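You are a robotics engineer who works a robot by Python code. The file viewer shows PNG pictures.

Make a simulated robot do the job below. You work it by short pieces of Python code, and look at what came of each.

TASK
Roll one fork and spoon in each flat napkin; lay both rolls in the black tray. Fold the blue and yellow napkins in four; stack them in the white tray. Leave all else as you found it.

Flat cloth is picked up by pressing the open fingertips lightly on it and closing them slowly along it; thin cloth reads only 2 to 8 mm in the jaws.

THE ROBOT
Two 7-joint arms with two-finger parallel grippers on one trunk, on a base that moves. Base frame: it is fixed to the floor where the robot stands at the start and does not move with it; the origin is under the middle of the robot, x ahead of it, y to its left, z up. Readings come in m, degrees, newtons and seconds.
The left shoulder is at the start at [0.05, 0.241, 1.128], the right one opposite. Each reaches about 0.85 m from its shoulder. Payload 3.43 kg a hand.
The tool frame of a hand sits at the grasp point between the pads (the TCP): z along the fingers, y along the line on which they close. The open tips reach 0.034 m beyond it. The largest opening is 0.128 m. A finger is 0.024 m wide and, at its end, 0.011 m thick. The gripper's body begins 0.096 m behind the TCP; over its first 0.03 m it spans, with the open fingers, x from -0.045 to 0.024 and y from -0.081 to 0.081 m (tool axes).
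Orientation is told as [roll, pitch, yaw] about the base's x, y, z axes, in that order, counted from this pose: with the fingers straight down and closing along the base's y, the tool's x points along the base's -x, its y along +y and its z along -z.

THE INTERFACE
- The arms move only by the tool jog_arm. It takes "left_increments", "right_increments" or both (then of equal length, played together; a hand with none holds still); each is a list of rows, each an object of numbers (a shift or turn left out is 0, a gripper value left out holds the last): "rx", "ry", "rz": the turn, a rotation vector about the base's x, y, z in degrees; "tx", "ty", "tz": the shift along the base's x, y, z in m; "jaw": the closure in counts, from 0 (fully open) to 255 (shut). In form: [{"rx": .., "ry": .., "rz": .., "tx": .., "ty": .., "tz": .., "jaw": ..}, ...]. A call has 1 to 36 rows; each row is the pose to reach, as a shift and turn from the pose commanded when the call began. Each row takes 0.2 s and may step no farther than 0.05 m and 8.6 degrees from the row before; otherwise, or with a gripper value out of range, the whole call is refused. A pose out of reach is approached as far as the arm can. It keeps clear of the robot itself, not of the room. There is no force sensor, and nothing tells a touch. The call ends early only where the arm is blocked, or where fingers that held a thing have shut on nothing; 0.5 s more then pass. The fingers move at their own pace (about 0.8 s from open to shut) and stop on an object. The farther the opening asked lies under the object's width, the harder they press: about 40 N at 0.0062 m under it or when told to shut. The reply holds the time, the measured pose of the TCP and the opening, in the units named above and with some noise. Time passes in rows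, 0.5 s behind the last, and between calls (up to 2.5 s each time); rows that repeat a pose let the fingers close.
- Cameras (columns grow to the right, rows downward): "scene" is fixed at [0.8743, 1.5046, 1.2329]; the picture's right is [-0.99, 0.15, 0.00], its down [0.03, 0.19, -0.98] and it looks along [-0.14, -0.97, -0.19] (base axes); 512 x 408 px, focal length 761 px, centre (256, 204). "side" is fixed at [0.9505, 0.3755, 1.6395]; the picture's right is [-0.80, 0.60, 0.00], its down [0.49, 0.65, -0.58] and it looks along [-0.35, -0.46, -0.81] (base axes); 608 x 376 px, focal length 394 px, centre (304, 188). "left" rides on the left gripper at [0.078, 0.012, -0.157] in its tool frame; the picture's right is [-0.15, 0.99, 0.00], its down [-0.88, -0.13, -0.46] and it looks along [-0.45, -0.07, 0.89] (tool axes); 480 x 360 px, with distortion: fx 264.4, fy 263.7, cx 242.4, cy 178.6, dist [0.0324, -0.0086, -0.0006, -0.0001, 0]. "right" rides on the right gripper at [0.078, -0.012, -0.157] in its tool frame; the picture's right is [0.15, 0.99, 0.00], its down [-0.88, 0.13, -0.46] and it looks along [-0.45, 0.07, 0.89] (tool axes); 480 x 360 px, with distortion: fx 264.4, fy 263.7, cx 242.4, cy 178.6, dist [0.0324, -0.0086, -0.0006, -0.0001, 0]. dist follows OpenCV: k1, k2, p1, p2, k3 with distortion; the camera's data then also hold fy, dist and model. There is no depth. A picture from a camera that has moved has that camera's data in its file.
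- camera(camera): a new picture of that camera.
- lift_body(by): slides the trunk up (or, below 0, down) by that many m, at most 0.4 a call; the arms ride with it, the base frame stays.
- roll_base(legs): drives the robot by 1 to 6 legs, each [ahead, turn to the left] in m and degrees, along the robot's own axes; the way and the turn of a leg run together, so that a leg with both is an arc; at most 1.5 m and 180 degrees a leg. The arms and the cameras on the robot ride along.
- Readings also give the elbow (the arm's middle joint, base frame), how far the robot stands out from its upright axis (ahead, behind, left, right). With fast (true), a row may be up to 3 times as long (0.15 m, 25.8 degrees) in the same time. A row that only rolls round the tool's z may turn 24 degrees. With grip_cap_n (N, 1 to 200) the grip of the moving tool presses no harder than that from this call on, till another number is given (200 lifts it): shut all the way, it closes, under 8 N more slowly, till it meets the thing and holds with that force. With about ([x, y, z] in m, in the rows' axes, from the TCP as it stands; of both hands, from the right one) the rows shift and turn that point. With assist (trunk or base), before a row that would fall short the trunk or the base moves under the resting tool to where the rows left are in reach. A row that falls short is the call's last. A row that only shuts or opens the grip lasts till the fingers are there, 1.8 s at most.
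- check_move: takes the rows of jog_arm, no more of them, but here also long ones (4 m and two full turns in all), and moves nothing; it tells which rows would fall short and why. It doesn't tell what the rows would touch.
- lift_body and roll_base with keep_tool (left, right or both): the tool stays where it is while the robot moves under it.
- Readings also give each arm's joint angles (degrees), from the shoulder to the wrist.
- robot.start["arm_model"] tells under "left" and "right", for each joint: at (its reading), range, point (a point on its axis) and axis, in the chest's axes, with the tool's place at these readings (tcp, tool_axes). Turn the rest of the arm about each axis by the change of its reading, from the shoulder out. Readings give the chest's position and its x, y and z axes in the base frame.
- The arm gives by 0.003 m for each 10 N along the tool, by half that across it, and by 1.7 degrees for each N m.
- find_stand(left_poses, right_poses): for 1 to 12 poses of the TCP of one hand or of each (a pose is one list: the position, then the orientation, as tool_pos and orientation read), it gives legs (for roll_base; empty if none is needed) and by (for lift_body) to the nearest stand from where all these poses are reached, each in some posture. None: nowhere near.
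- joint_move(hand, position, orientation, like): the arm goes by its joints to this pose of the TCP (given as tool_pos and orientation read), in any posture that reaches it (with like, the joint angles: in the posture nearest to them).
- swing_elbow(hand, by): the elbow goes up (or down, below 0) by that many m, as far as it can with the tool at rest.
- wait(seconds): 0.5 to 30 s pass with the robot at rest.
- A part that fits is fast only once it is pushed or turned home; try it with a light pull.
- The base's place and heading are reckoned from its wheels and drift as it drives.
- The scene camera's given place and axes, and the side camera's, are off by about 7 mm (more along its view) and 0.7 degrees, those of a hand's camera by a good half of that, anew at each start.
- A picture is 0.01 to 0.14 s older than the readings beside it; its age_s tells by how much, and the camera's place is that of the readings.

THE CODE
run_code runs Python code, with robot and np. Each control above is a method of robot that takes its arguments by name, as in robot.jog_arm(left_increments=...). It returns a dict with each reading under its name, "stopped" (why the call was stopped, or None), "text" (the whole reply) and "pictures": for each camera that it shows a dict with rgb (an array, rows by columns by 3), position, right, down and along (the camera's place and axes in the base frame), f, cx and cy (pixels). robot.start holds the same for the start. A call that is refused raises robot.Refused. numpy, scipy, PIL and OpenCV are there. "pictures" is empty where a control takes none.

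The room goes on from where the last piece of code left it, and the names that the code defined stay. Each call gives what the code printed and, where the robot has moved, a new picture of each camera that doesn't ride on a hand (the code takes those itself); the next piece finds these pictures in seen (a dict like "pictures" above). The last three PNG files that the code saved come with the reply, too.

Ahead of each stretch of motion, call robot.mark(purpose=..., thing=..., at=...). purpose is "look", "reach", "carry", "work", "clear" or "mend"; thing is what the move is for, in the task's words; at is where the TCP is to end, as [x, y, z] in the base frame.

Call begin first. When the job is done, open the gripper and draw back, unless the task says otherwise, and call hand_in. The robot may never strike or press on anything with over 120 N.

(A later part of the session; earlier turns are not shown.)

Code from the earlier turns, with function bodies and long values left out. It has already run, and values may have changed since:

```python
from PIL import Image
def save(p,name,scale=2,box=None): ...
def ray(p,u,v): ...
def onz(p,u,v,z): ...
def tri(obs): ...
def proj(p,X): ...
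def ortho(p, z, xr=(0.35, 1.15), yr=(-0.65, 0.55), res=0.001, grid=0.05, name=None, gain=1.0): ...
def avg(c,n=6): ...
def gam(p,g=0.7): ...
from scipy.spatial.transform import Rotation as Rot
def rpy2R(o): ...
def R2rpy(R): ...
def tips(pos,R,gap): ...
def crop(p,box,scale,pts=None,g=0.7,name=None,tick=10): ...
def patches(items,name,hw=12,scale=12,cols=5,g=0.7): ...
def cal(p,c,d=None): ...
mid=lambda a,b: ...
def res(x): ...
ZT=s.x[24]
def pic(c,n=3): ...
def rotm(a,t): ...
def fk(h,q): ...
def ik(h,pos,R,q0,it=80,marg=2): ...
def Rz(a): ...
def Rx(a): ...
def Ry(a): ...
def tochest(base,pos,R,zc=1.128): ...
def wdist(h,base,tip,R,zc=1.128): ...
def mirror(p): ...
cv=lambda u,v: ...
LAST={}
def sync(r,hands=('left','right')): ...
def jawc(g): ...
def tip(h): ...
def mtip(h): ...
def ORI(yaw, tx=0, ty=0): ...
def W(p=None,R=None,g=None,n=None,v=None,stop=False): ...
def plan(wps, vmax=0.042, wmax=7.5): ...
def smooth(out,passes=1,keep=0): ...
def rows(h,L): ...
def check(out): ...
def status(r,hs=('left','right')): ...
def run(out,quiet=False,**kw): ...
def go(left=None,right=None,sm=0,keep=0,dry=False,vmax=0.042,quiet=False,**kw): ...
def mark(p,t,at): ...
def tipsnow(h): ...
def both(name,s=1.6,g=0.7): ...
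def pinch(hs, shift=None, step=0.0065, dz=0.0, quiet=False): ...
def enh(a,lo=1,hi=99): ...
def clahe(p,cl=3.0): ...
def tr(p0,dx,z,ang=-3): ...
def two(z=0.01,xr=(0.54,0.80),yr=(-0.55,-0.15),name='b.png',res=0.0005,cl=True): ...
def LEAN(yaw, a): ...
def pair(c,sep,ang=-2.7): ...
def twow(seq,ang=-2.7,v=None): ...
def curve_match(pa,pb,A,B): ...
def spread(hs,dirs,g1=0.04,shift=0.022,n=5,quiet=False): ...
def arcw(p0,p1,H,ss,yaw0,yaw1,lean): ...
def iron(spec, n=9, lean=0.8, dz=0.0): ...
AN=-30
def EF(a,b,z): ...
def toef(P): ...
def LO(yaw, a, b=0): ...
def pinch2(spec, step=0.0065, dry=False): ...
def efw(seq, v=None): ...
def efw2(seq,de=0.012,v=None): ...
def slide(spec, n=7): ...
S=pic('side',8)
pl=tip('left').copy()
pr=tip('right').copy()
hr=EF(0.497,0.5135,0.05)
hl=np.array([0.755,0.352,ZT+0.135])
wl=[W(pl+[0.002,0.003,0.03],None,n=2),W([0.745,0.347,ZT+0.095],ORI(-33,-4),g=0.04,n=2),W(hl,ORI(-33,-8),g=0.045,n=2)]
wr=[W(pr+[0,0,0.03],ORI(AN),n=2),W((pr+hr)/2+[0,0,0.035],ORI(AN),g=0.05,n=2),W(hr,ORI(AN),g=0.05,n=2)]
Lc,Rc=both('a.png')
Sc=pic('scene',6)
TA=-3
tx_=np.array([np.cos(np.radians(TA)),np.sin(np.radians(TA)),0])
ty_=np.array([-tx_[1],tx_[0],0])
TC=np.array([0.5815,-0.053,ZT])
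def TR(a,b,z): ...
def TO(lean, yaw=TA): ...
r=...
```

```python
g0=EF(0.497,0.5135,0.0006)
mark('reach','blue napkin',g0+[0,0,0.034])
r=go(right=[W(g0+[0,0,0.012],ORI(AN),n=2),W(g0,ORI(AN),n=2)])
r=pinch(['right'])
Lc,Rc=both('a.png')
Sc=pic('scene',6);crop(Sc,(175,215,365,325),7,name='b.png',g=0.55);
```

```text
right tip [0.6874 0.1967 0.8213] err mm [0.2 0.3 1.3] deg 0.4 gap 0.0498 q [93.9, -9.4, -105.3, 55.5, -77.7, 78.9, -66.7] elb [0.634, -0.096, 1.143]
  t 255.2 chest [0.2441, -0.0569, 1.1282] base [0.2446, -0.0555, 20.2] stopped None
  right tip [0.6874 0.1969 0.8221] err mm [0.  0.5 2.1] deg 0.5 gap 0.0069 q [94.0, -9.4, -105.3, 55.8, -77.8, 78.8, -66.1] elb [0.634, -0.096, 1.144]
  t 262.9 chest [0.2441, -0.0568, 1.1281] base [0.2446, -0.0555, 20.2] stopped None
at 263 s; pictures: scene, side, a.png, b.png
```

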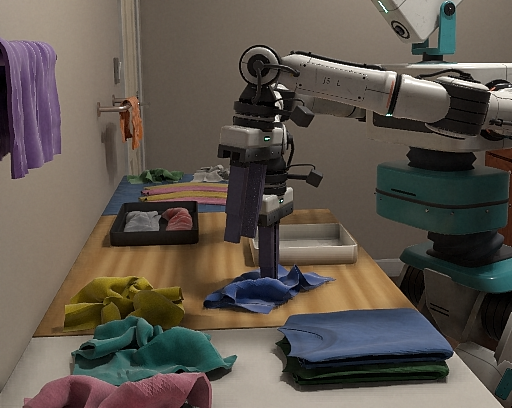

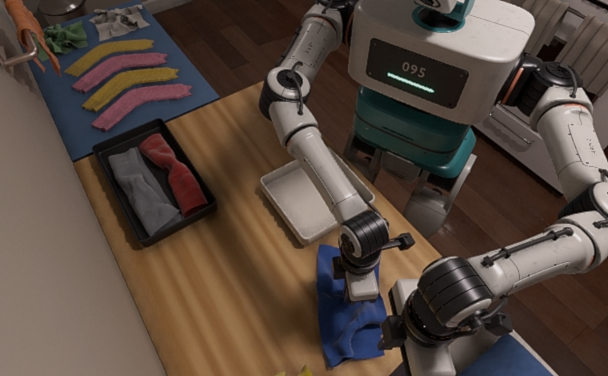

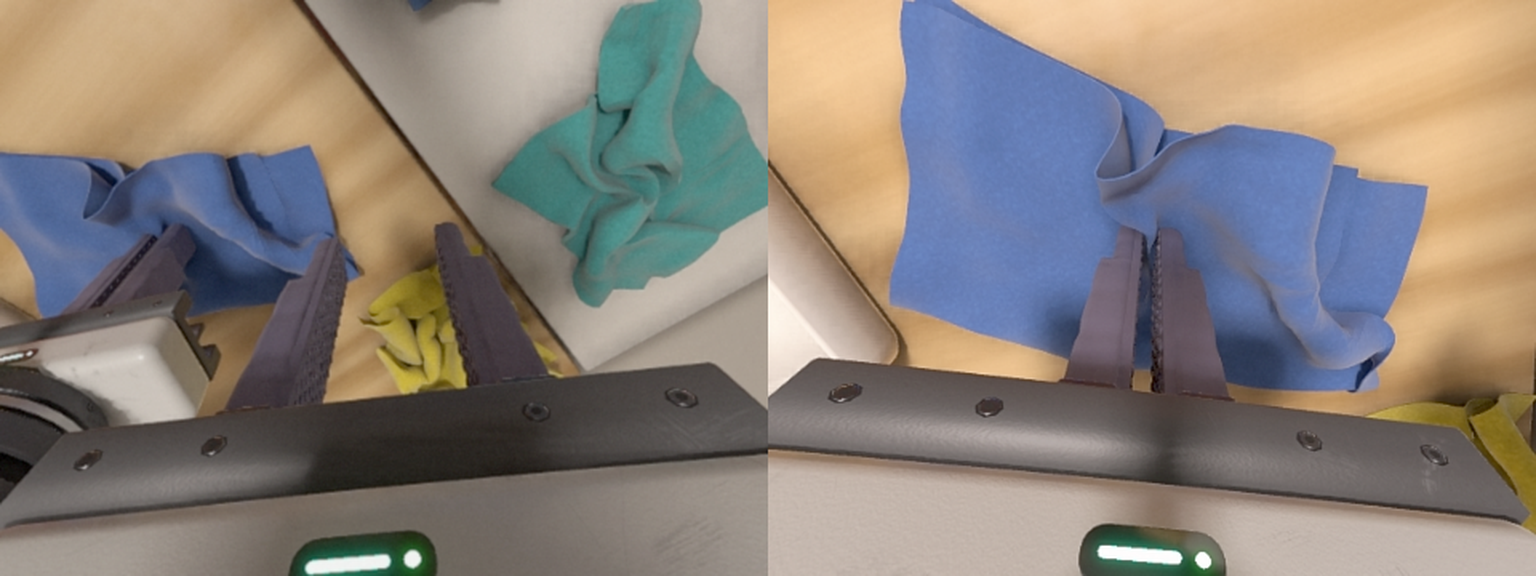

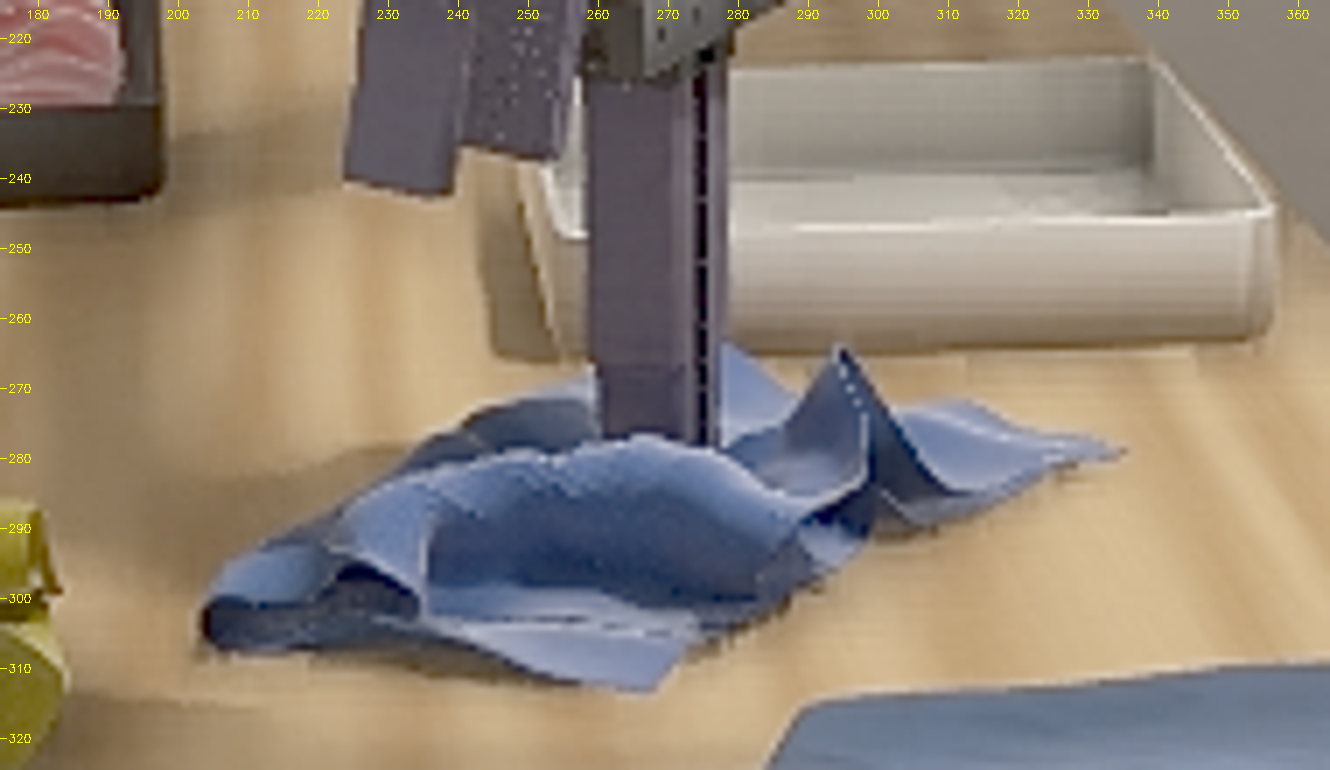

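```python
p0=tip('right').copy();p1=np.array([0.668,0.185,ZT+0.165])
w=[W(p0+[0,0,0.03],ORI(AN),v=0.015),W(p0+[-0.002,0,0.10],ORI(AN),v=0.025),W(p1,ORI(AN+6),v=0.025)]
r=go(right=w,dry=True);assert 'every row' in r['text'],r['text']
mark('work','blue napkin',p1+[0,0,0.034])
r=go(right=w,sm=1)
Lc,Rc=both('a.png')
Sc=pic('scene',6);crop(Sc,(195,175,365,315),7,name='b.png',g=0.55)
S=pic('side',6);crop(S,(285,195,460,376),6,name='c.png',g=0.55);
```

```text
check (8 rows): every row is in reach
  right tip [0.6684 0.1852 0.985 ] err mm [0.4 0.1 0.6] deg 0.2 gap 0.0021 q [110.5, -7.2, -96.6, 58.2, -68.0, 93.0, -70.8] elb [0.623, -0.112, 1.231]
  t 265.0 chest [0.2444, -0.0567, 1.1263] base [0.2446, -0.0555, 20.2] stopped None
at 268 s; pictures: scene, side, a.png, b.png, c.png
```

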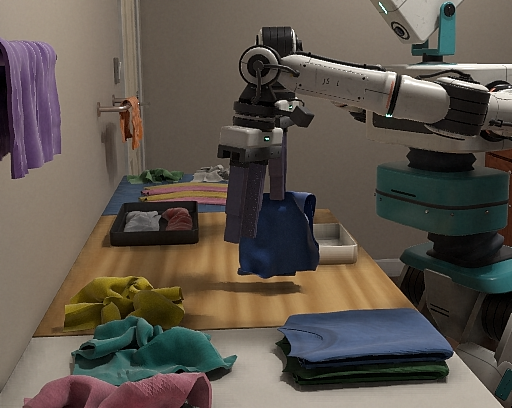

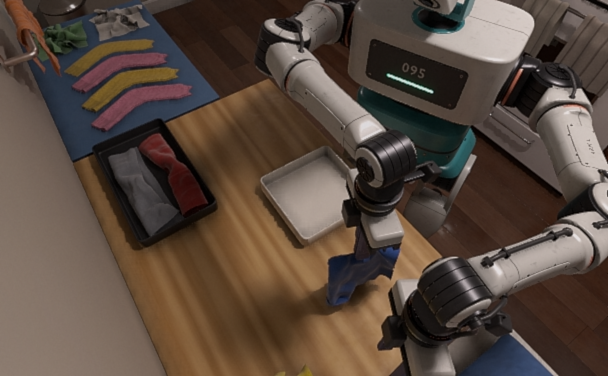

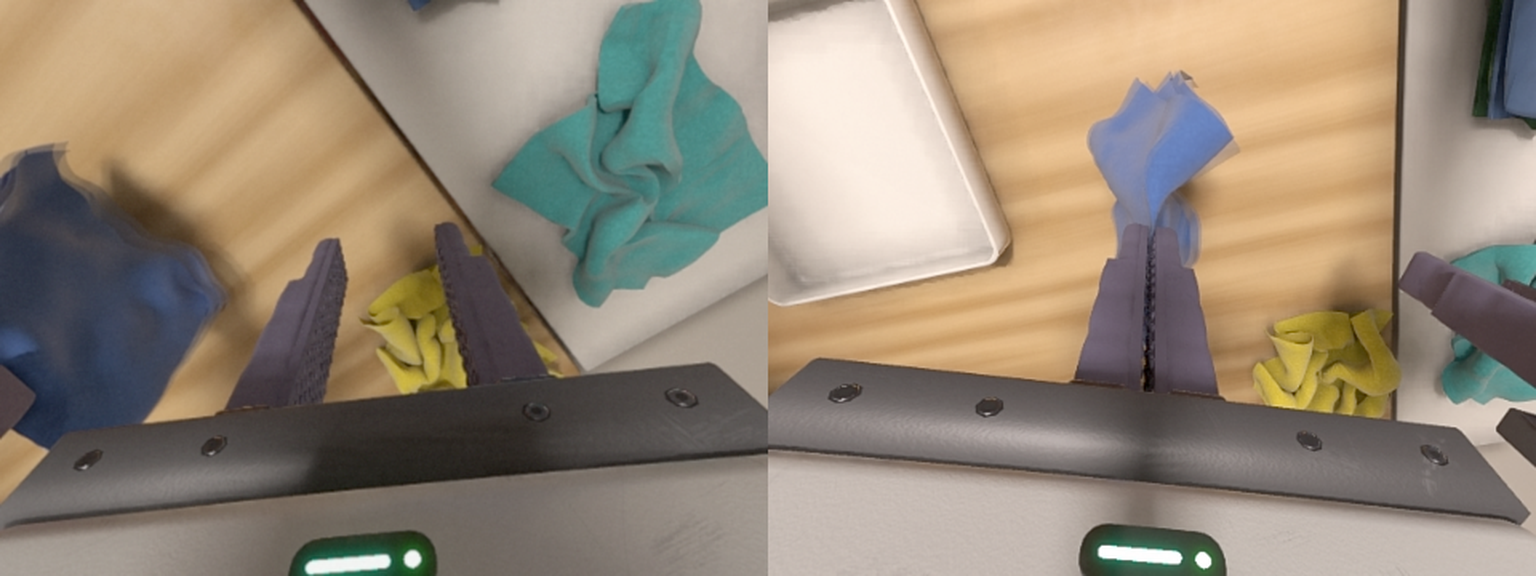

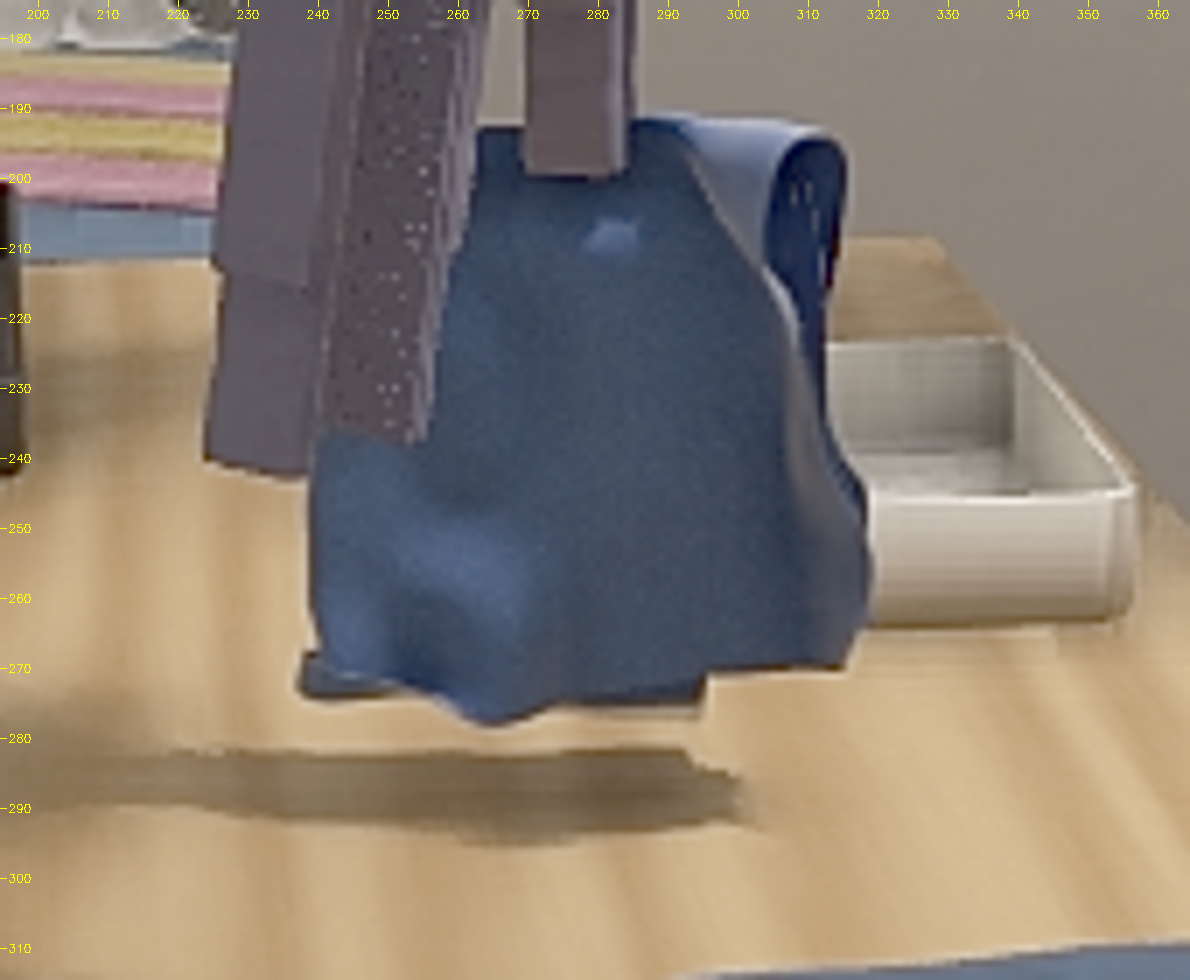

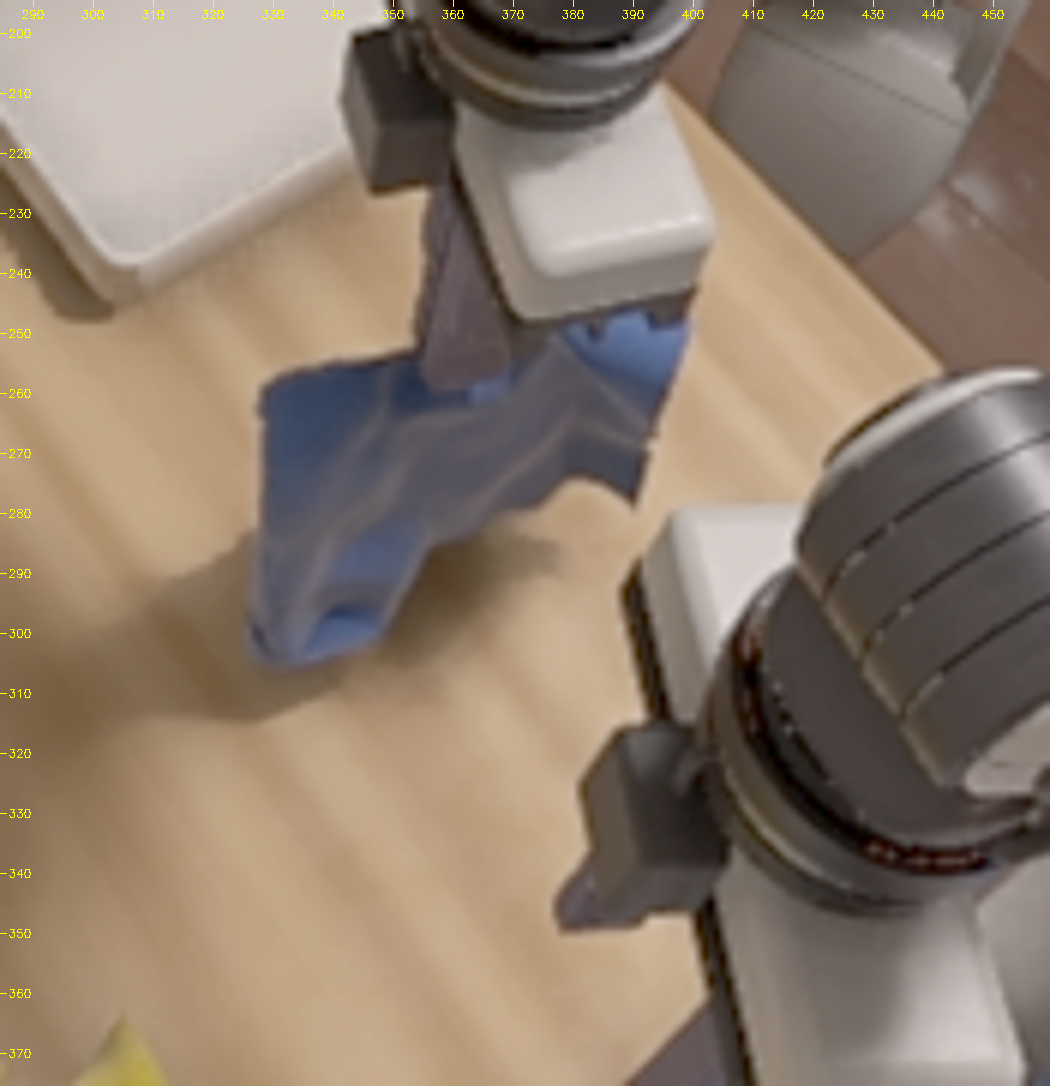

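```python
Lc=pic('left',4);Rc=pic('right',4);Sc=pic('scene',6);S=pic('side',6)
crop(clahe(Lc),(0,70,170,300),4.5,name='a.png',g=0.6)
crop(clahe(Rc),(180,25,320,185),6.5,name='b.png',g=0.8)
crop(clahe(Sc),(225,180,335,295),9,name='c.png',g=0.6);print(LAST['right_finger_gap'])
```

```text
0.0021
at 268 s; pictures: a.png, b.png, c.png
```

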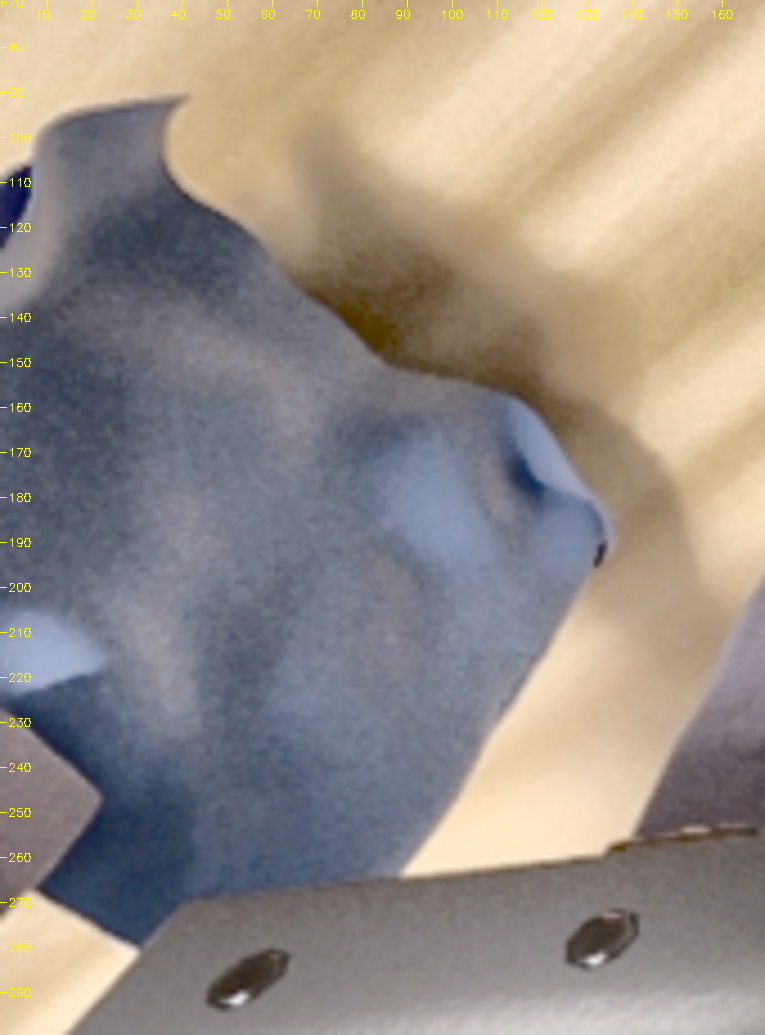

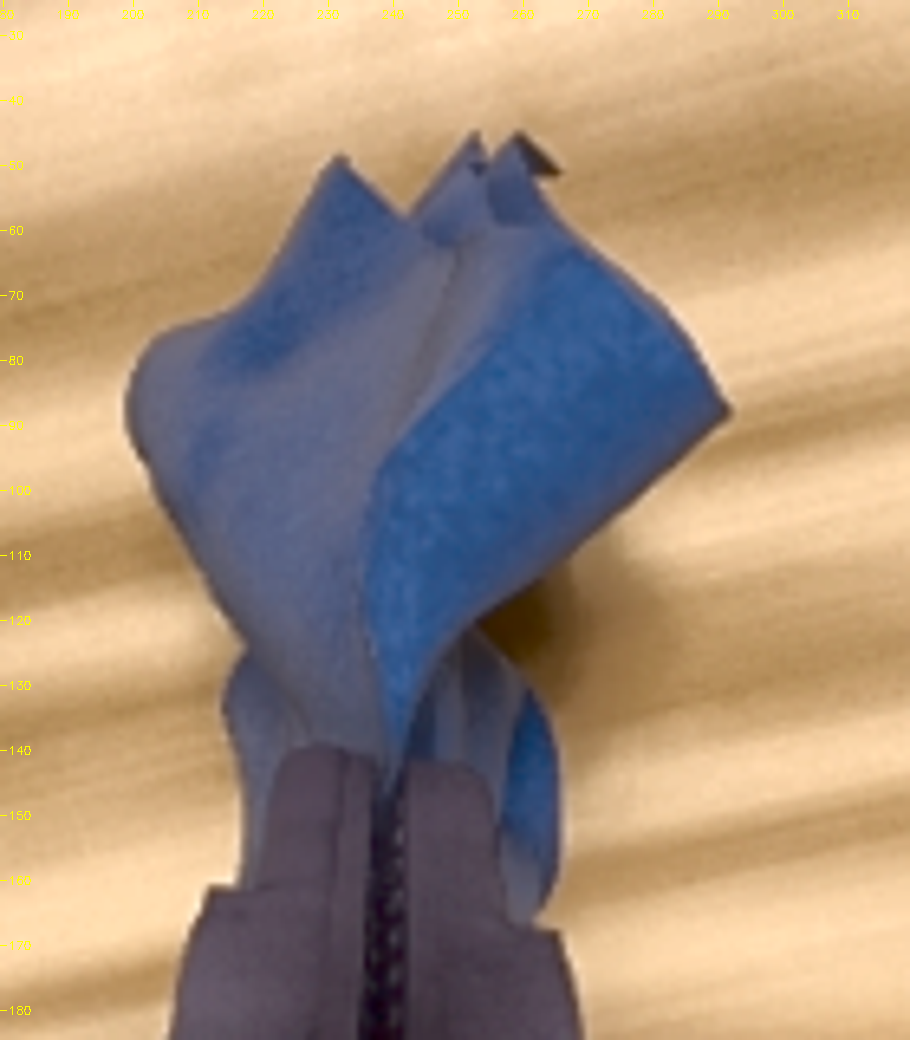

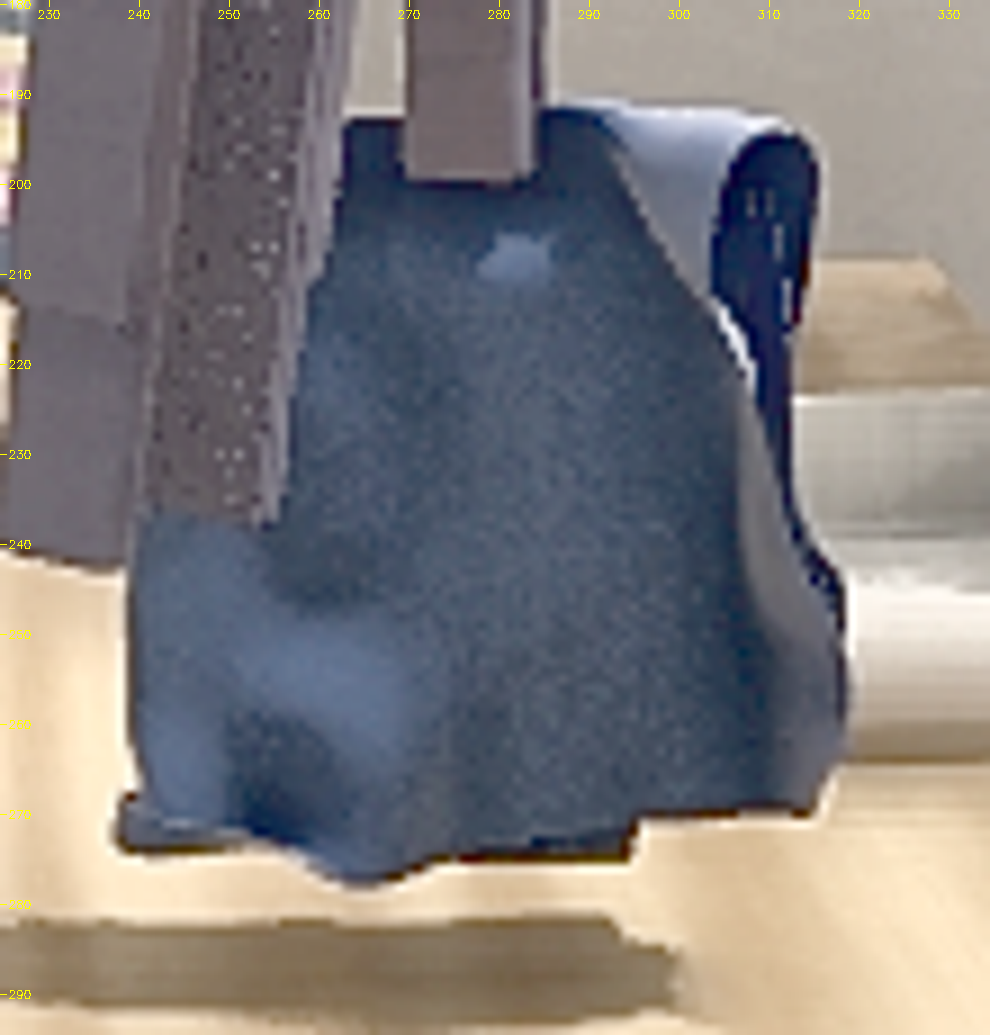

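```python
mark('carry','blue napkin',[0.703,0.108,ZT+0.2])
r=robot.roll_base(legs=[[0,-10]]);LAST.update(r);sync(r);status(r,['left','right']);print(r['text'][:300])
def laypath(ln,a=0.004,z0=0.0):
    return [W(TR(a+0.045,0.175,0.15),TO(0,-18),v=0.03),W(TR(a,0.155,0.125),TO(3),v=0.03),W(TR(a,0.09,0.092),TO(ln*0.45),v=0.022),W(TR(a,0.025,0.07+z0/2),TO(ln*0.8),v=0.022),W(TR(a,-0.028,0.052+z0),TO(ln),v=0.018)]
for ln in (25,32):
    r=go(right=laypath(ln)+[W(TR(0.004,-0.054,0.02),TO(ln))],dry=True);print(ln,r['text'][:400])
```

```text
left tip [0.8183 0.2576 0.954 ] err mm [0. 0. 0.] deg 0.0 gap 0.0453 q [95.4, 27.6, -80.6, 61.5, 86.6, -95.0, -19.4] elb [0.506, 0.364, 1.156]
  right tip [0.703  0.1087 0.9842] err mm [0. 0. 0.] deg 0.0 gap 0.0021 q [110.4, -7.3, -96.6, 58.2, -68.0, 93.0, -70.8] elb [0.608, -0.176, 1.231]
  t 269.1 chest [0.2442, -0.0564, 1.1263] base [0.2452, -0.0578, 10.1] stopped None
t: 269.1
left_tool_pos: [0.8137, 0.2584, 0.9877]
left_orientation: [4.4, -6.6, -43.3]
left_finger_gap: 0.0453
left_joint angles: [95.4, 27.6, -80.6, 61.5, 86.6, -95.0, -19.4]
left_elbow: [0.506, 0.364, 1.156]
right_tool_pos: [0.703, 0.1087, 1.0182]
right_orientation: [0.1, 0.0, -34.2]
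right_finger_g
check (19 rows): every row is in reach
25 every row is in reach
check (19 rows): every row is in reach
32 every row is in reach
at 269 s; pictures: scene, side
```

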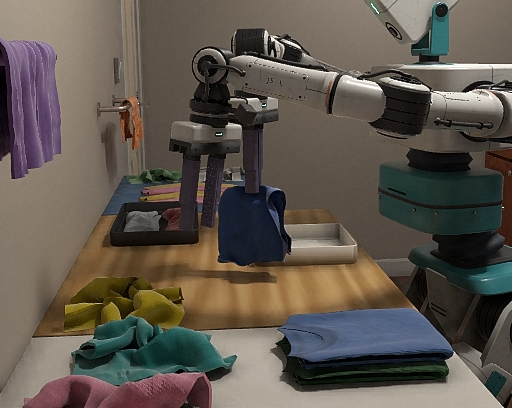

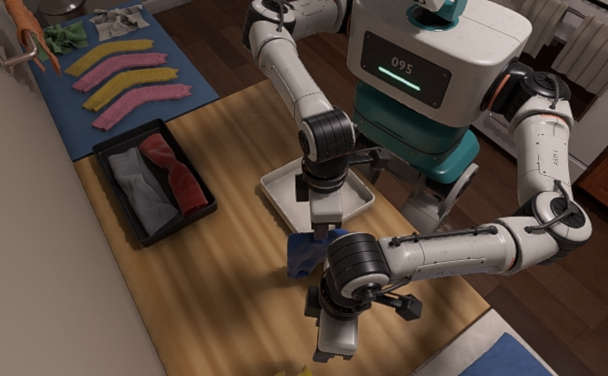

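```python
def laypath(ln,a=0.004,z0=0.0):
    return [W(TR(a+0.055,0.16,0.155),TO(0,-18),v=0.03),W(TR(a+0.004,0.135,0.142),TO(2),v=0.03),W(TR(a,0.075,0.11),TO(ln*0.4),v=0.022),W(TR(a,0.02,0.078+z0/2),TO(ln*0.8),v=0.02),W(TR(a,-0.036,0.05+z0),TO(ln),v=0.016)]
w=laypath(30)
r=go(right=w,dry=True);assert 'every row' in r['text'],r['text']
mark('carry','blue napkin',w[-1]['p']-w[-1]['R'][:,2]*0.034)
r=go(right=w,sm=1)
Rc=pic('right',4);Sc=pic('scene',6);S=pic('side',6)
save(gam(Rc,0.9),'a.png',2)
crop(Sc,(235,180,375,285),9,name='b.png',g=0.7)
crop(S,(245,130,395,260),7,name='c.png',g=0.7);
```

```text
check (19 rows): every row is in reach
  right tip [ 0.5836 -0.0893  0.8692] err mm [-0.1 -0.1 -0.2] deg 0.3 gap 0.0021 q [92.3, 63.1, -98.3, 139.7, -94.3, 55.4, -89.9] elb [0.539, -0.52, 1.13]
  t 276.5 chest [0.2444, -0.0567, 1.1268] base [0.2453, -0.0579, 10.1] stopped None
at 276 s; pictures: scene, side, a.png, b.png, c.png
```

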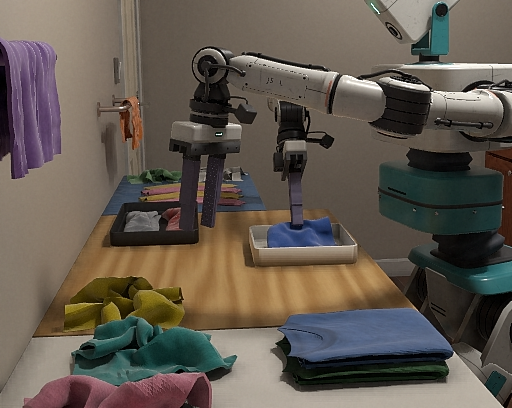

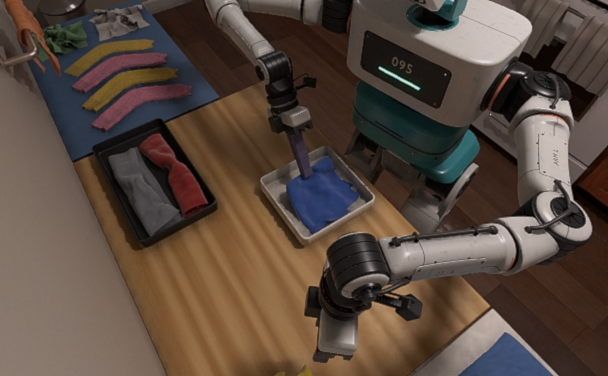

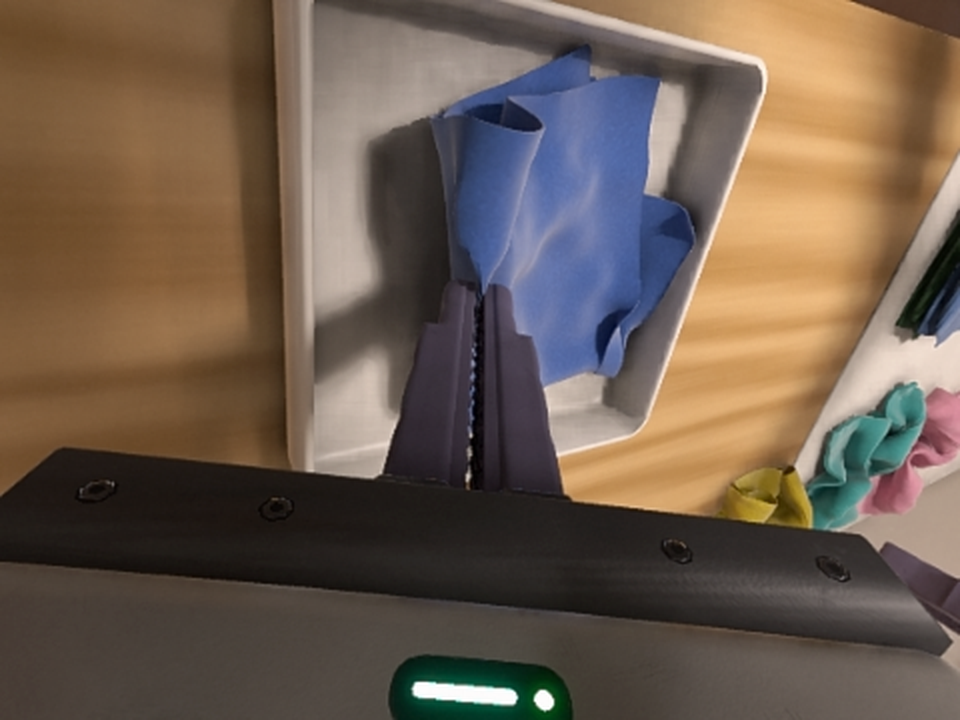

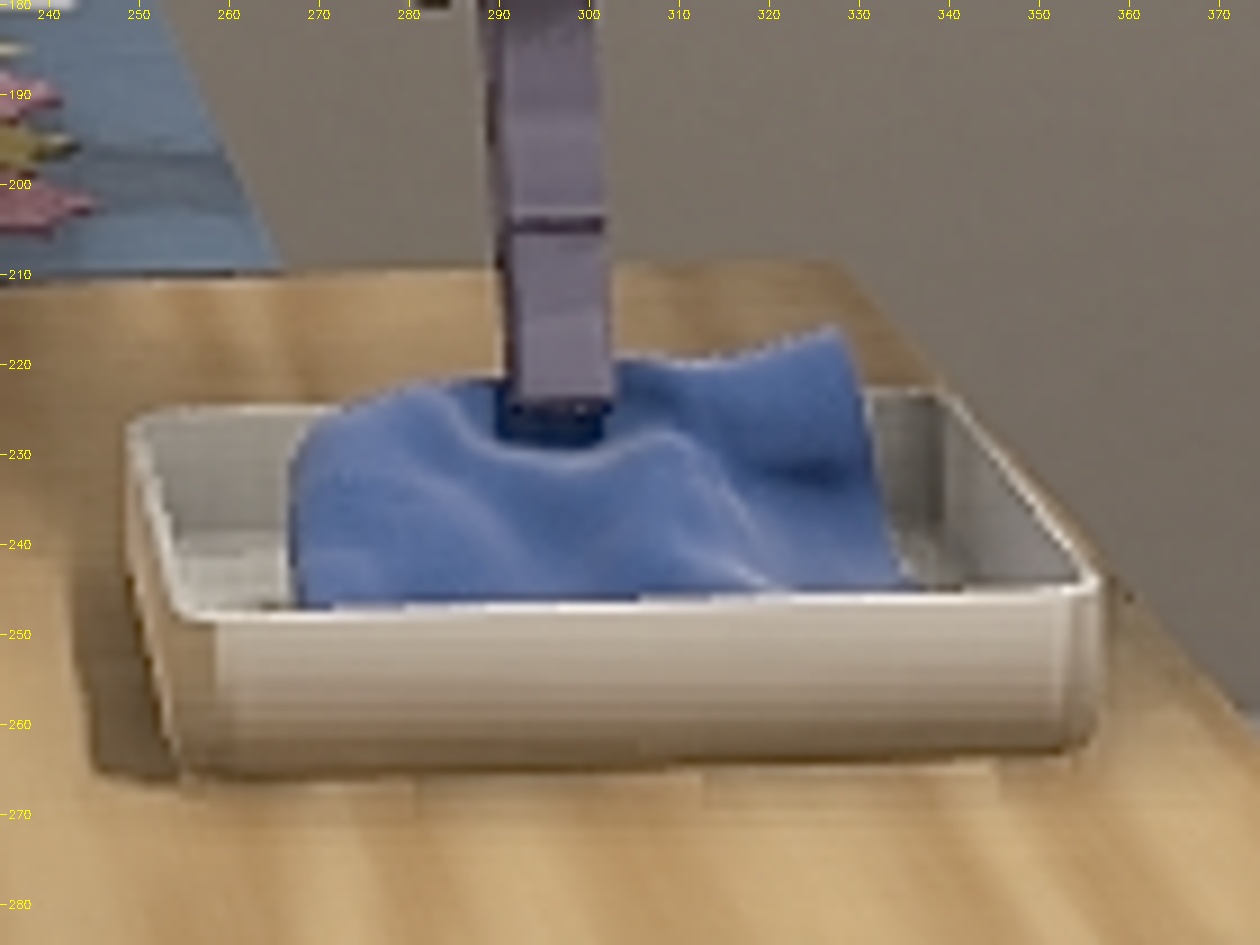

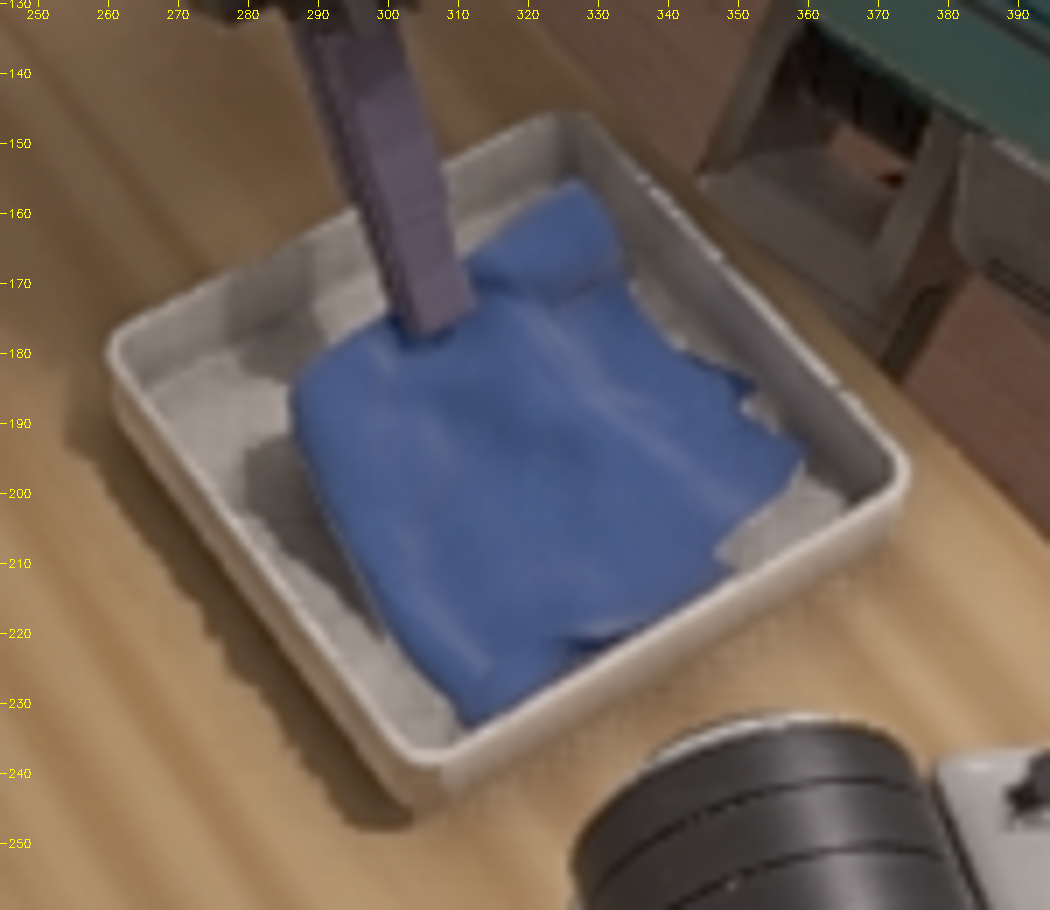

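```python
w=[W(TR(0.007,-0.052,0.04),TO(30),n=2),W(TR(0.009,-0.061,0.021),TO(29),n=2)]
r=go(right=w,dry=True);assert 'every row' in r['text'],r['text']
mark('carry','blue napkin',w[-1]['p']-w[-1]['R'][:,2]*0.034)
r=go(right=w)
Rc=pic('right',4);Sc=pic('scene',6);S=pic('side',6)
save(gam(Rc,0.9),'a.png',2)
crop(Sc,(235,180,375,285),9,name='b.png',g=0.7)
crop(S,(245,130,395,260),7,name='c.png',g=0.7);
```

```text
check (4 rows): every row is in reach
  right tip [ 0.5878 -0.1152  0.8403] err mm [ 0.4 -0.9 -0.2] deg 0.2 gap 0.0021 q [90.5, 67.8, -102.9, 138.9, -96.4, 52.8, -96.1] elb [0.519, -0.536, 1.1229]
  t 277.7 chest [0.2443, -0.0568, 1.1263] base [0.2453, -0.0579, 10.1] stopped None
at 278 s; pictures: scene, side, a.png, b.png, c.png
```

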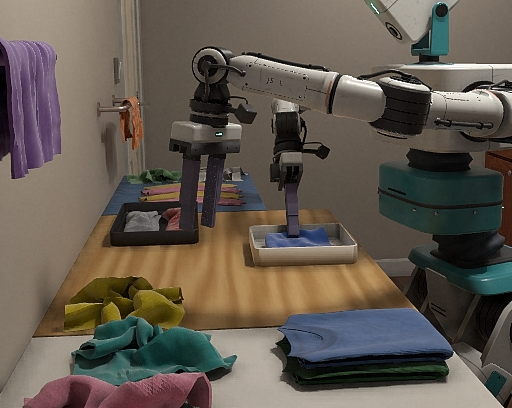

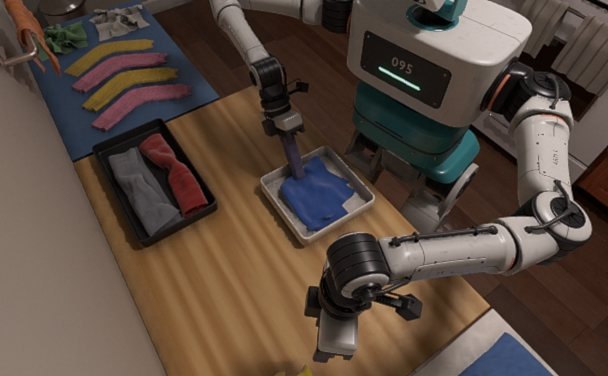

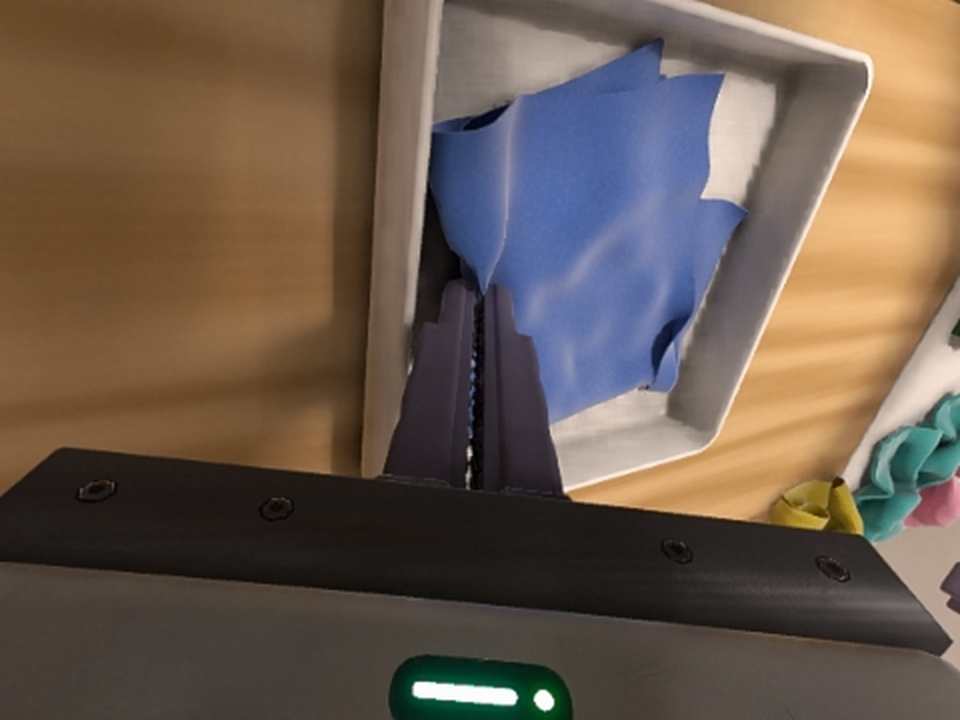

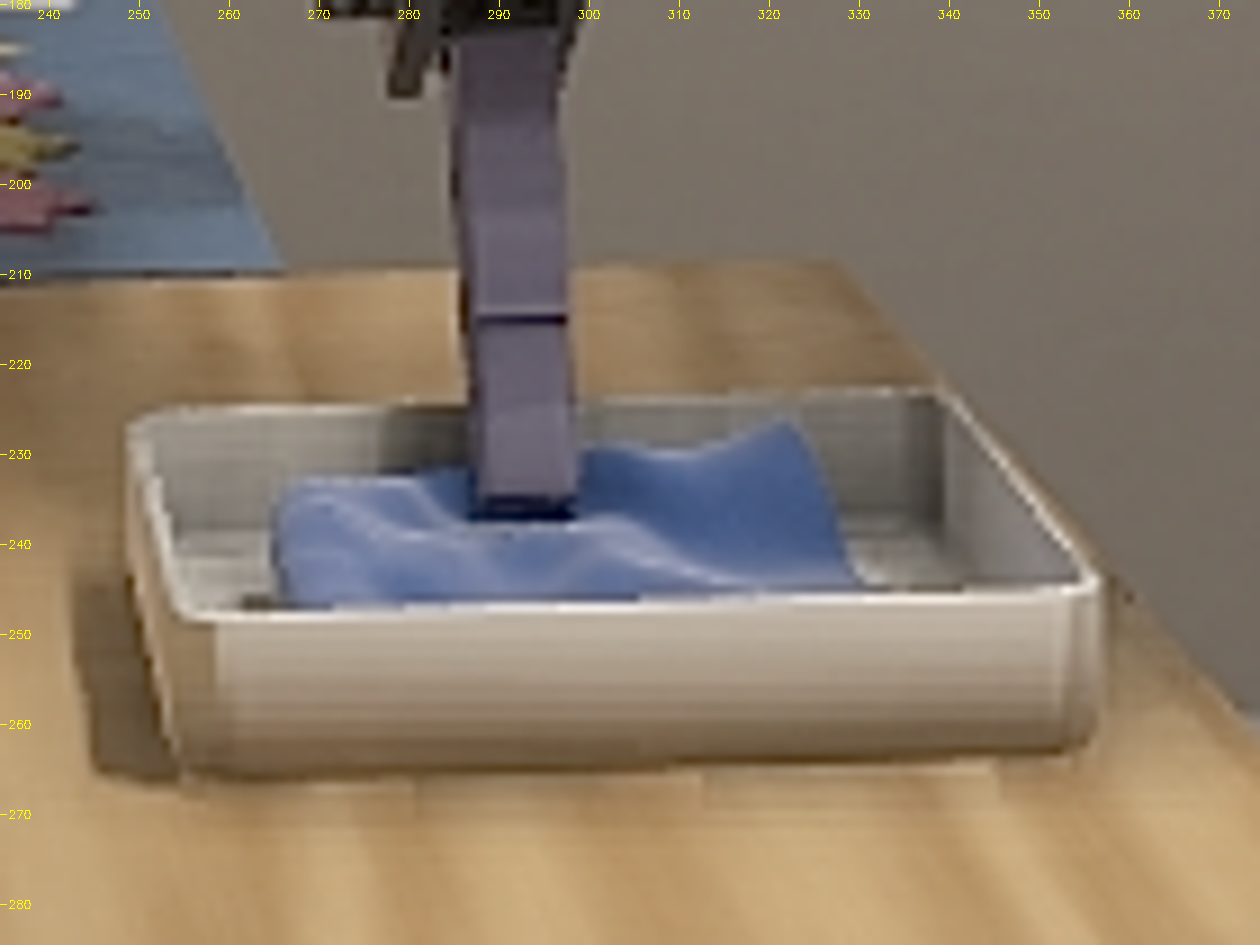

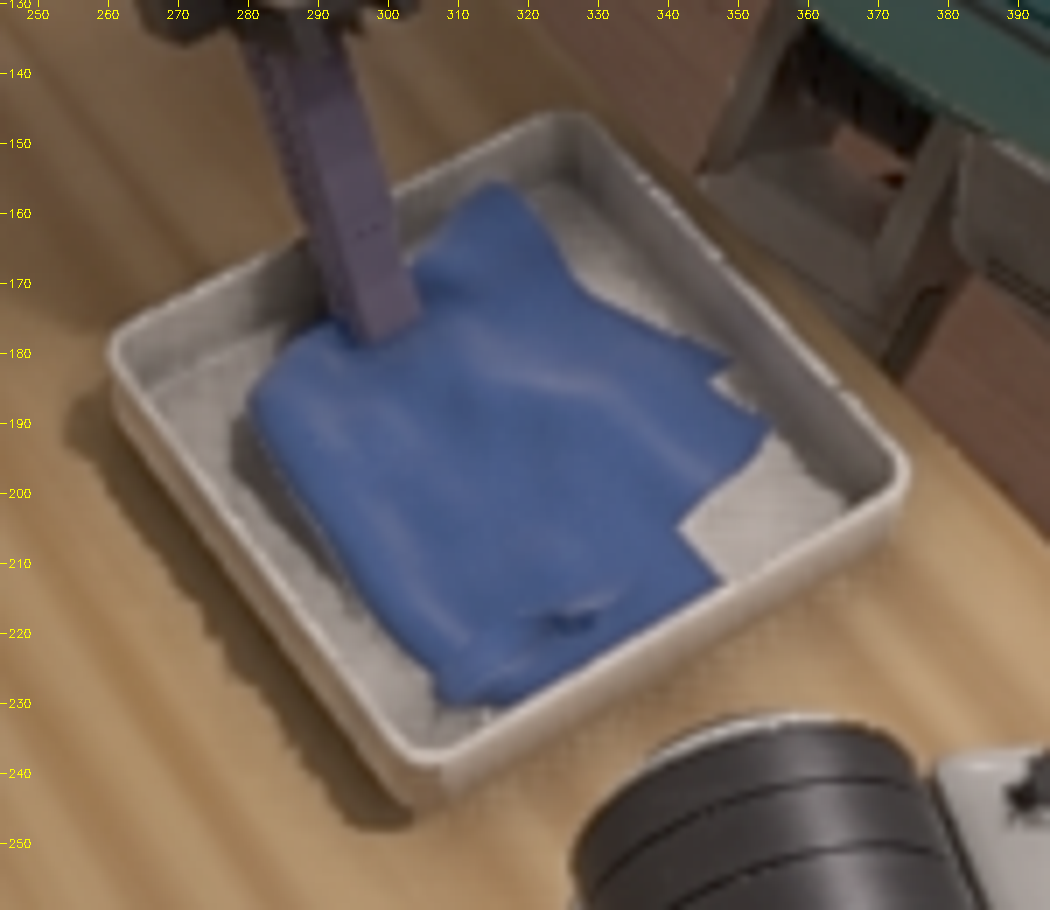

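```python
def totr(P): P=np.array(P)-TC;return np.round([P@tx_,P@ty_,P[2]],4)
for n,a,b in [('A',(362,37),(355,191)),('B',(331,19.5),(349.5,181)),('C',(374,106),(348.5,213)),('creaseL',(336,195),(310,230.5))]:
    X,er=tri([(Rc,*a),(S,*b)]);print(n,totr(X),er,totr(onz(Rc,*a,ZT+0.007)))
Image.fromarray(np.hstack([ortho(clahe(p),ZT+0.007,xr=(0.46,0.71),yr=(-0.18,0.07),res=0.00035,grid=0.02) for p in (Rc,S)])).save('a.png')
crop(clahe(pic('right',6)),(200,10,400,220),5,name='b.png',g=0.8);
```

```text
A [-0.0859  0.0487  0.0093] [0.001, 0.001] [-0.0851  0.0508  0.007 ]
B [-0.0945  0.0138  0.005 ] [0.0024, 0.0024] [-0.0919  0.0104  0.007 ]
C [-0.0301  0.0929  0.0136] [0.0011, 0.0011] [-0.0277  0.1021  0.007 ]
creaseL [0.0737 0.0816 0.0153] [0.0004, 0.0004] [0.081  0.0933 0.007 ]
at 278 s; pictures: a.png, b.png
```

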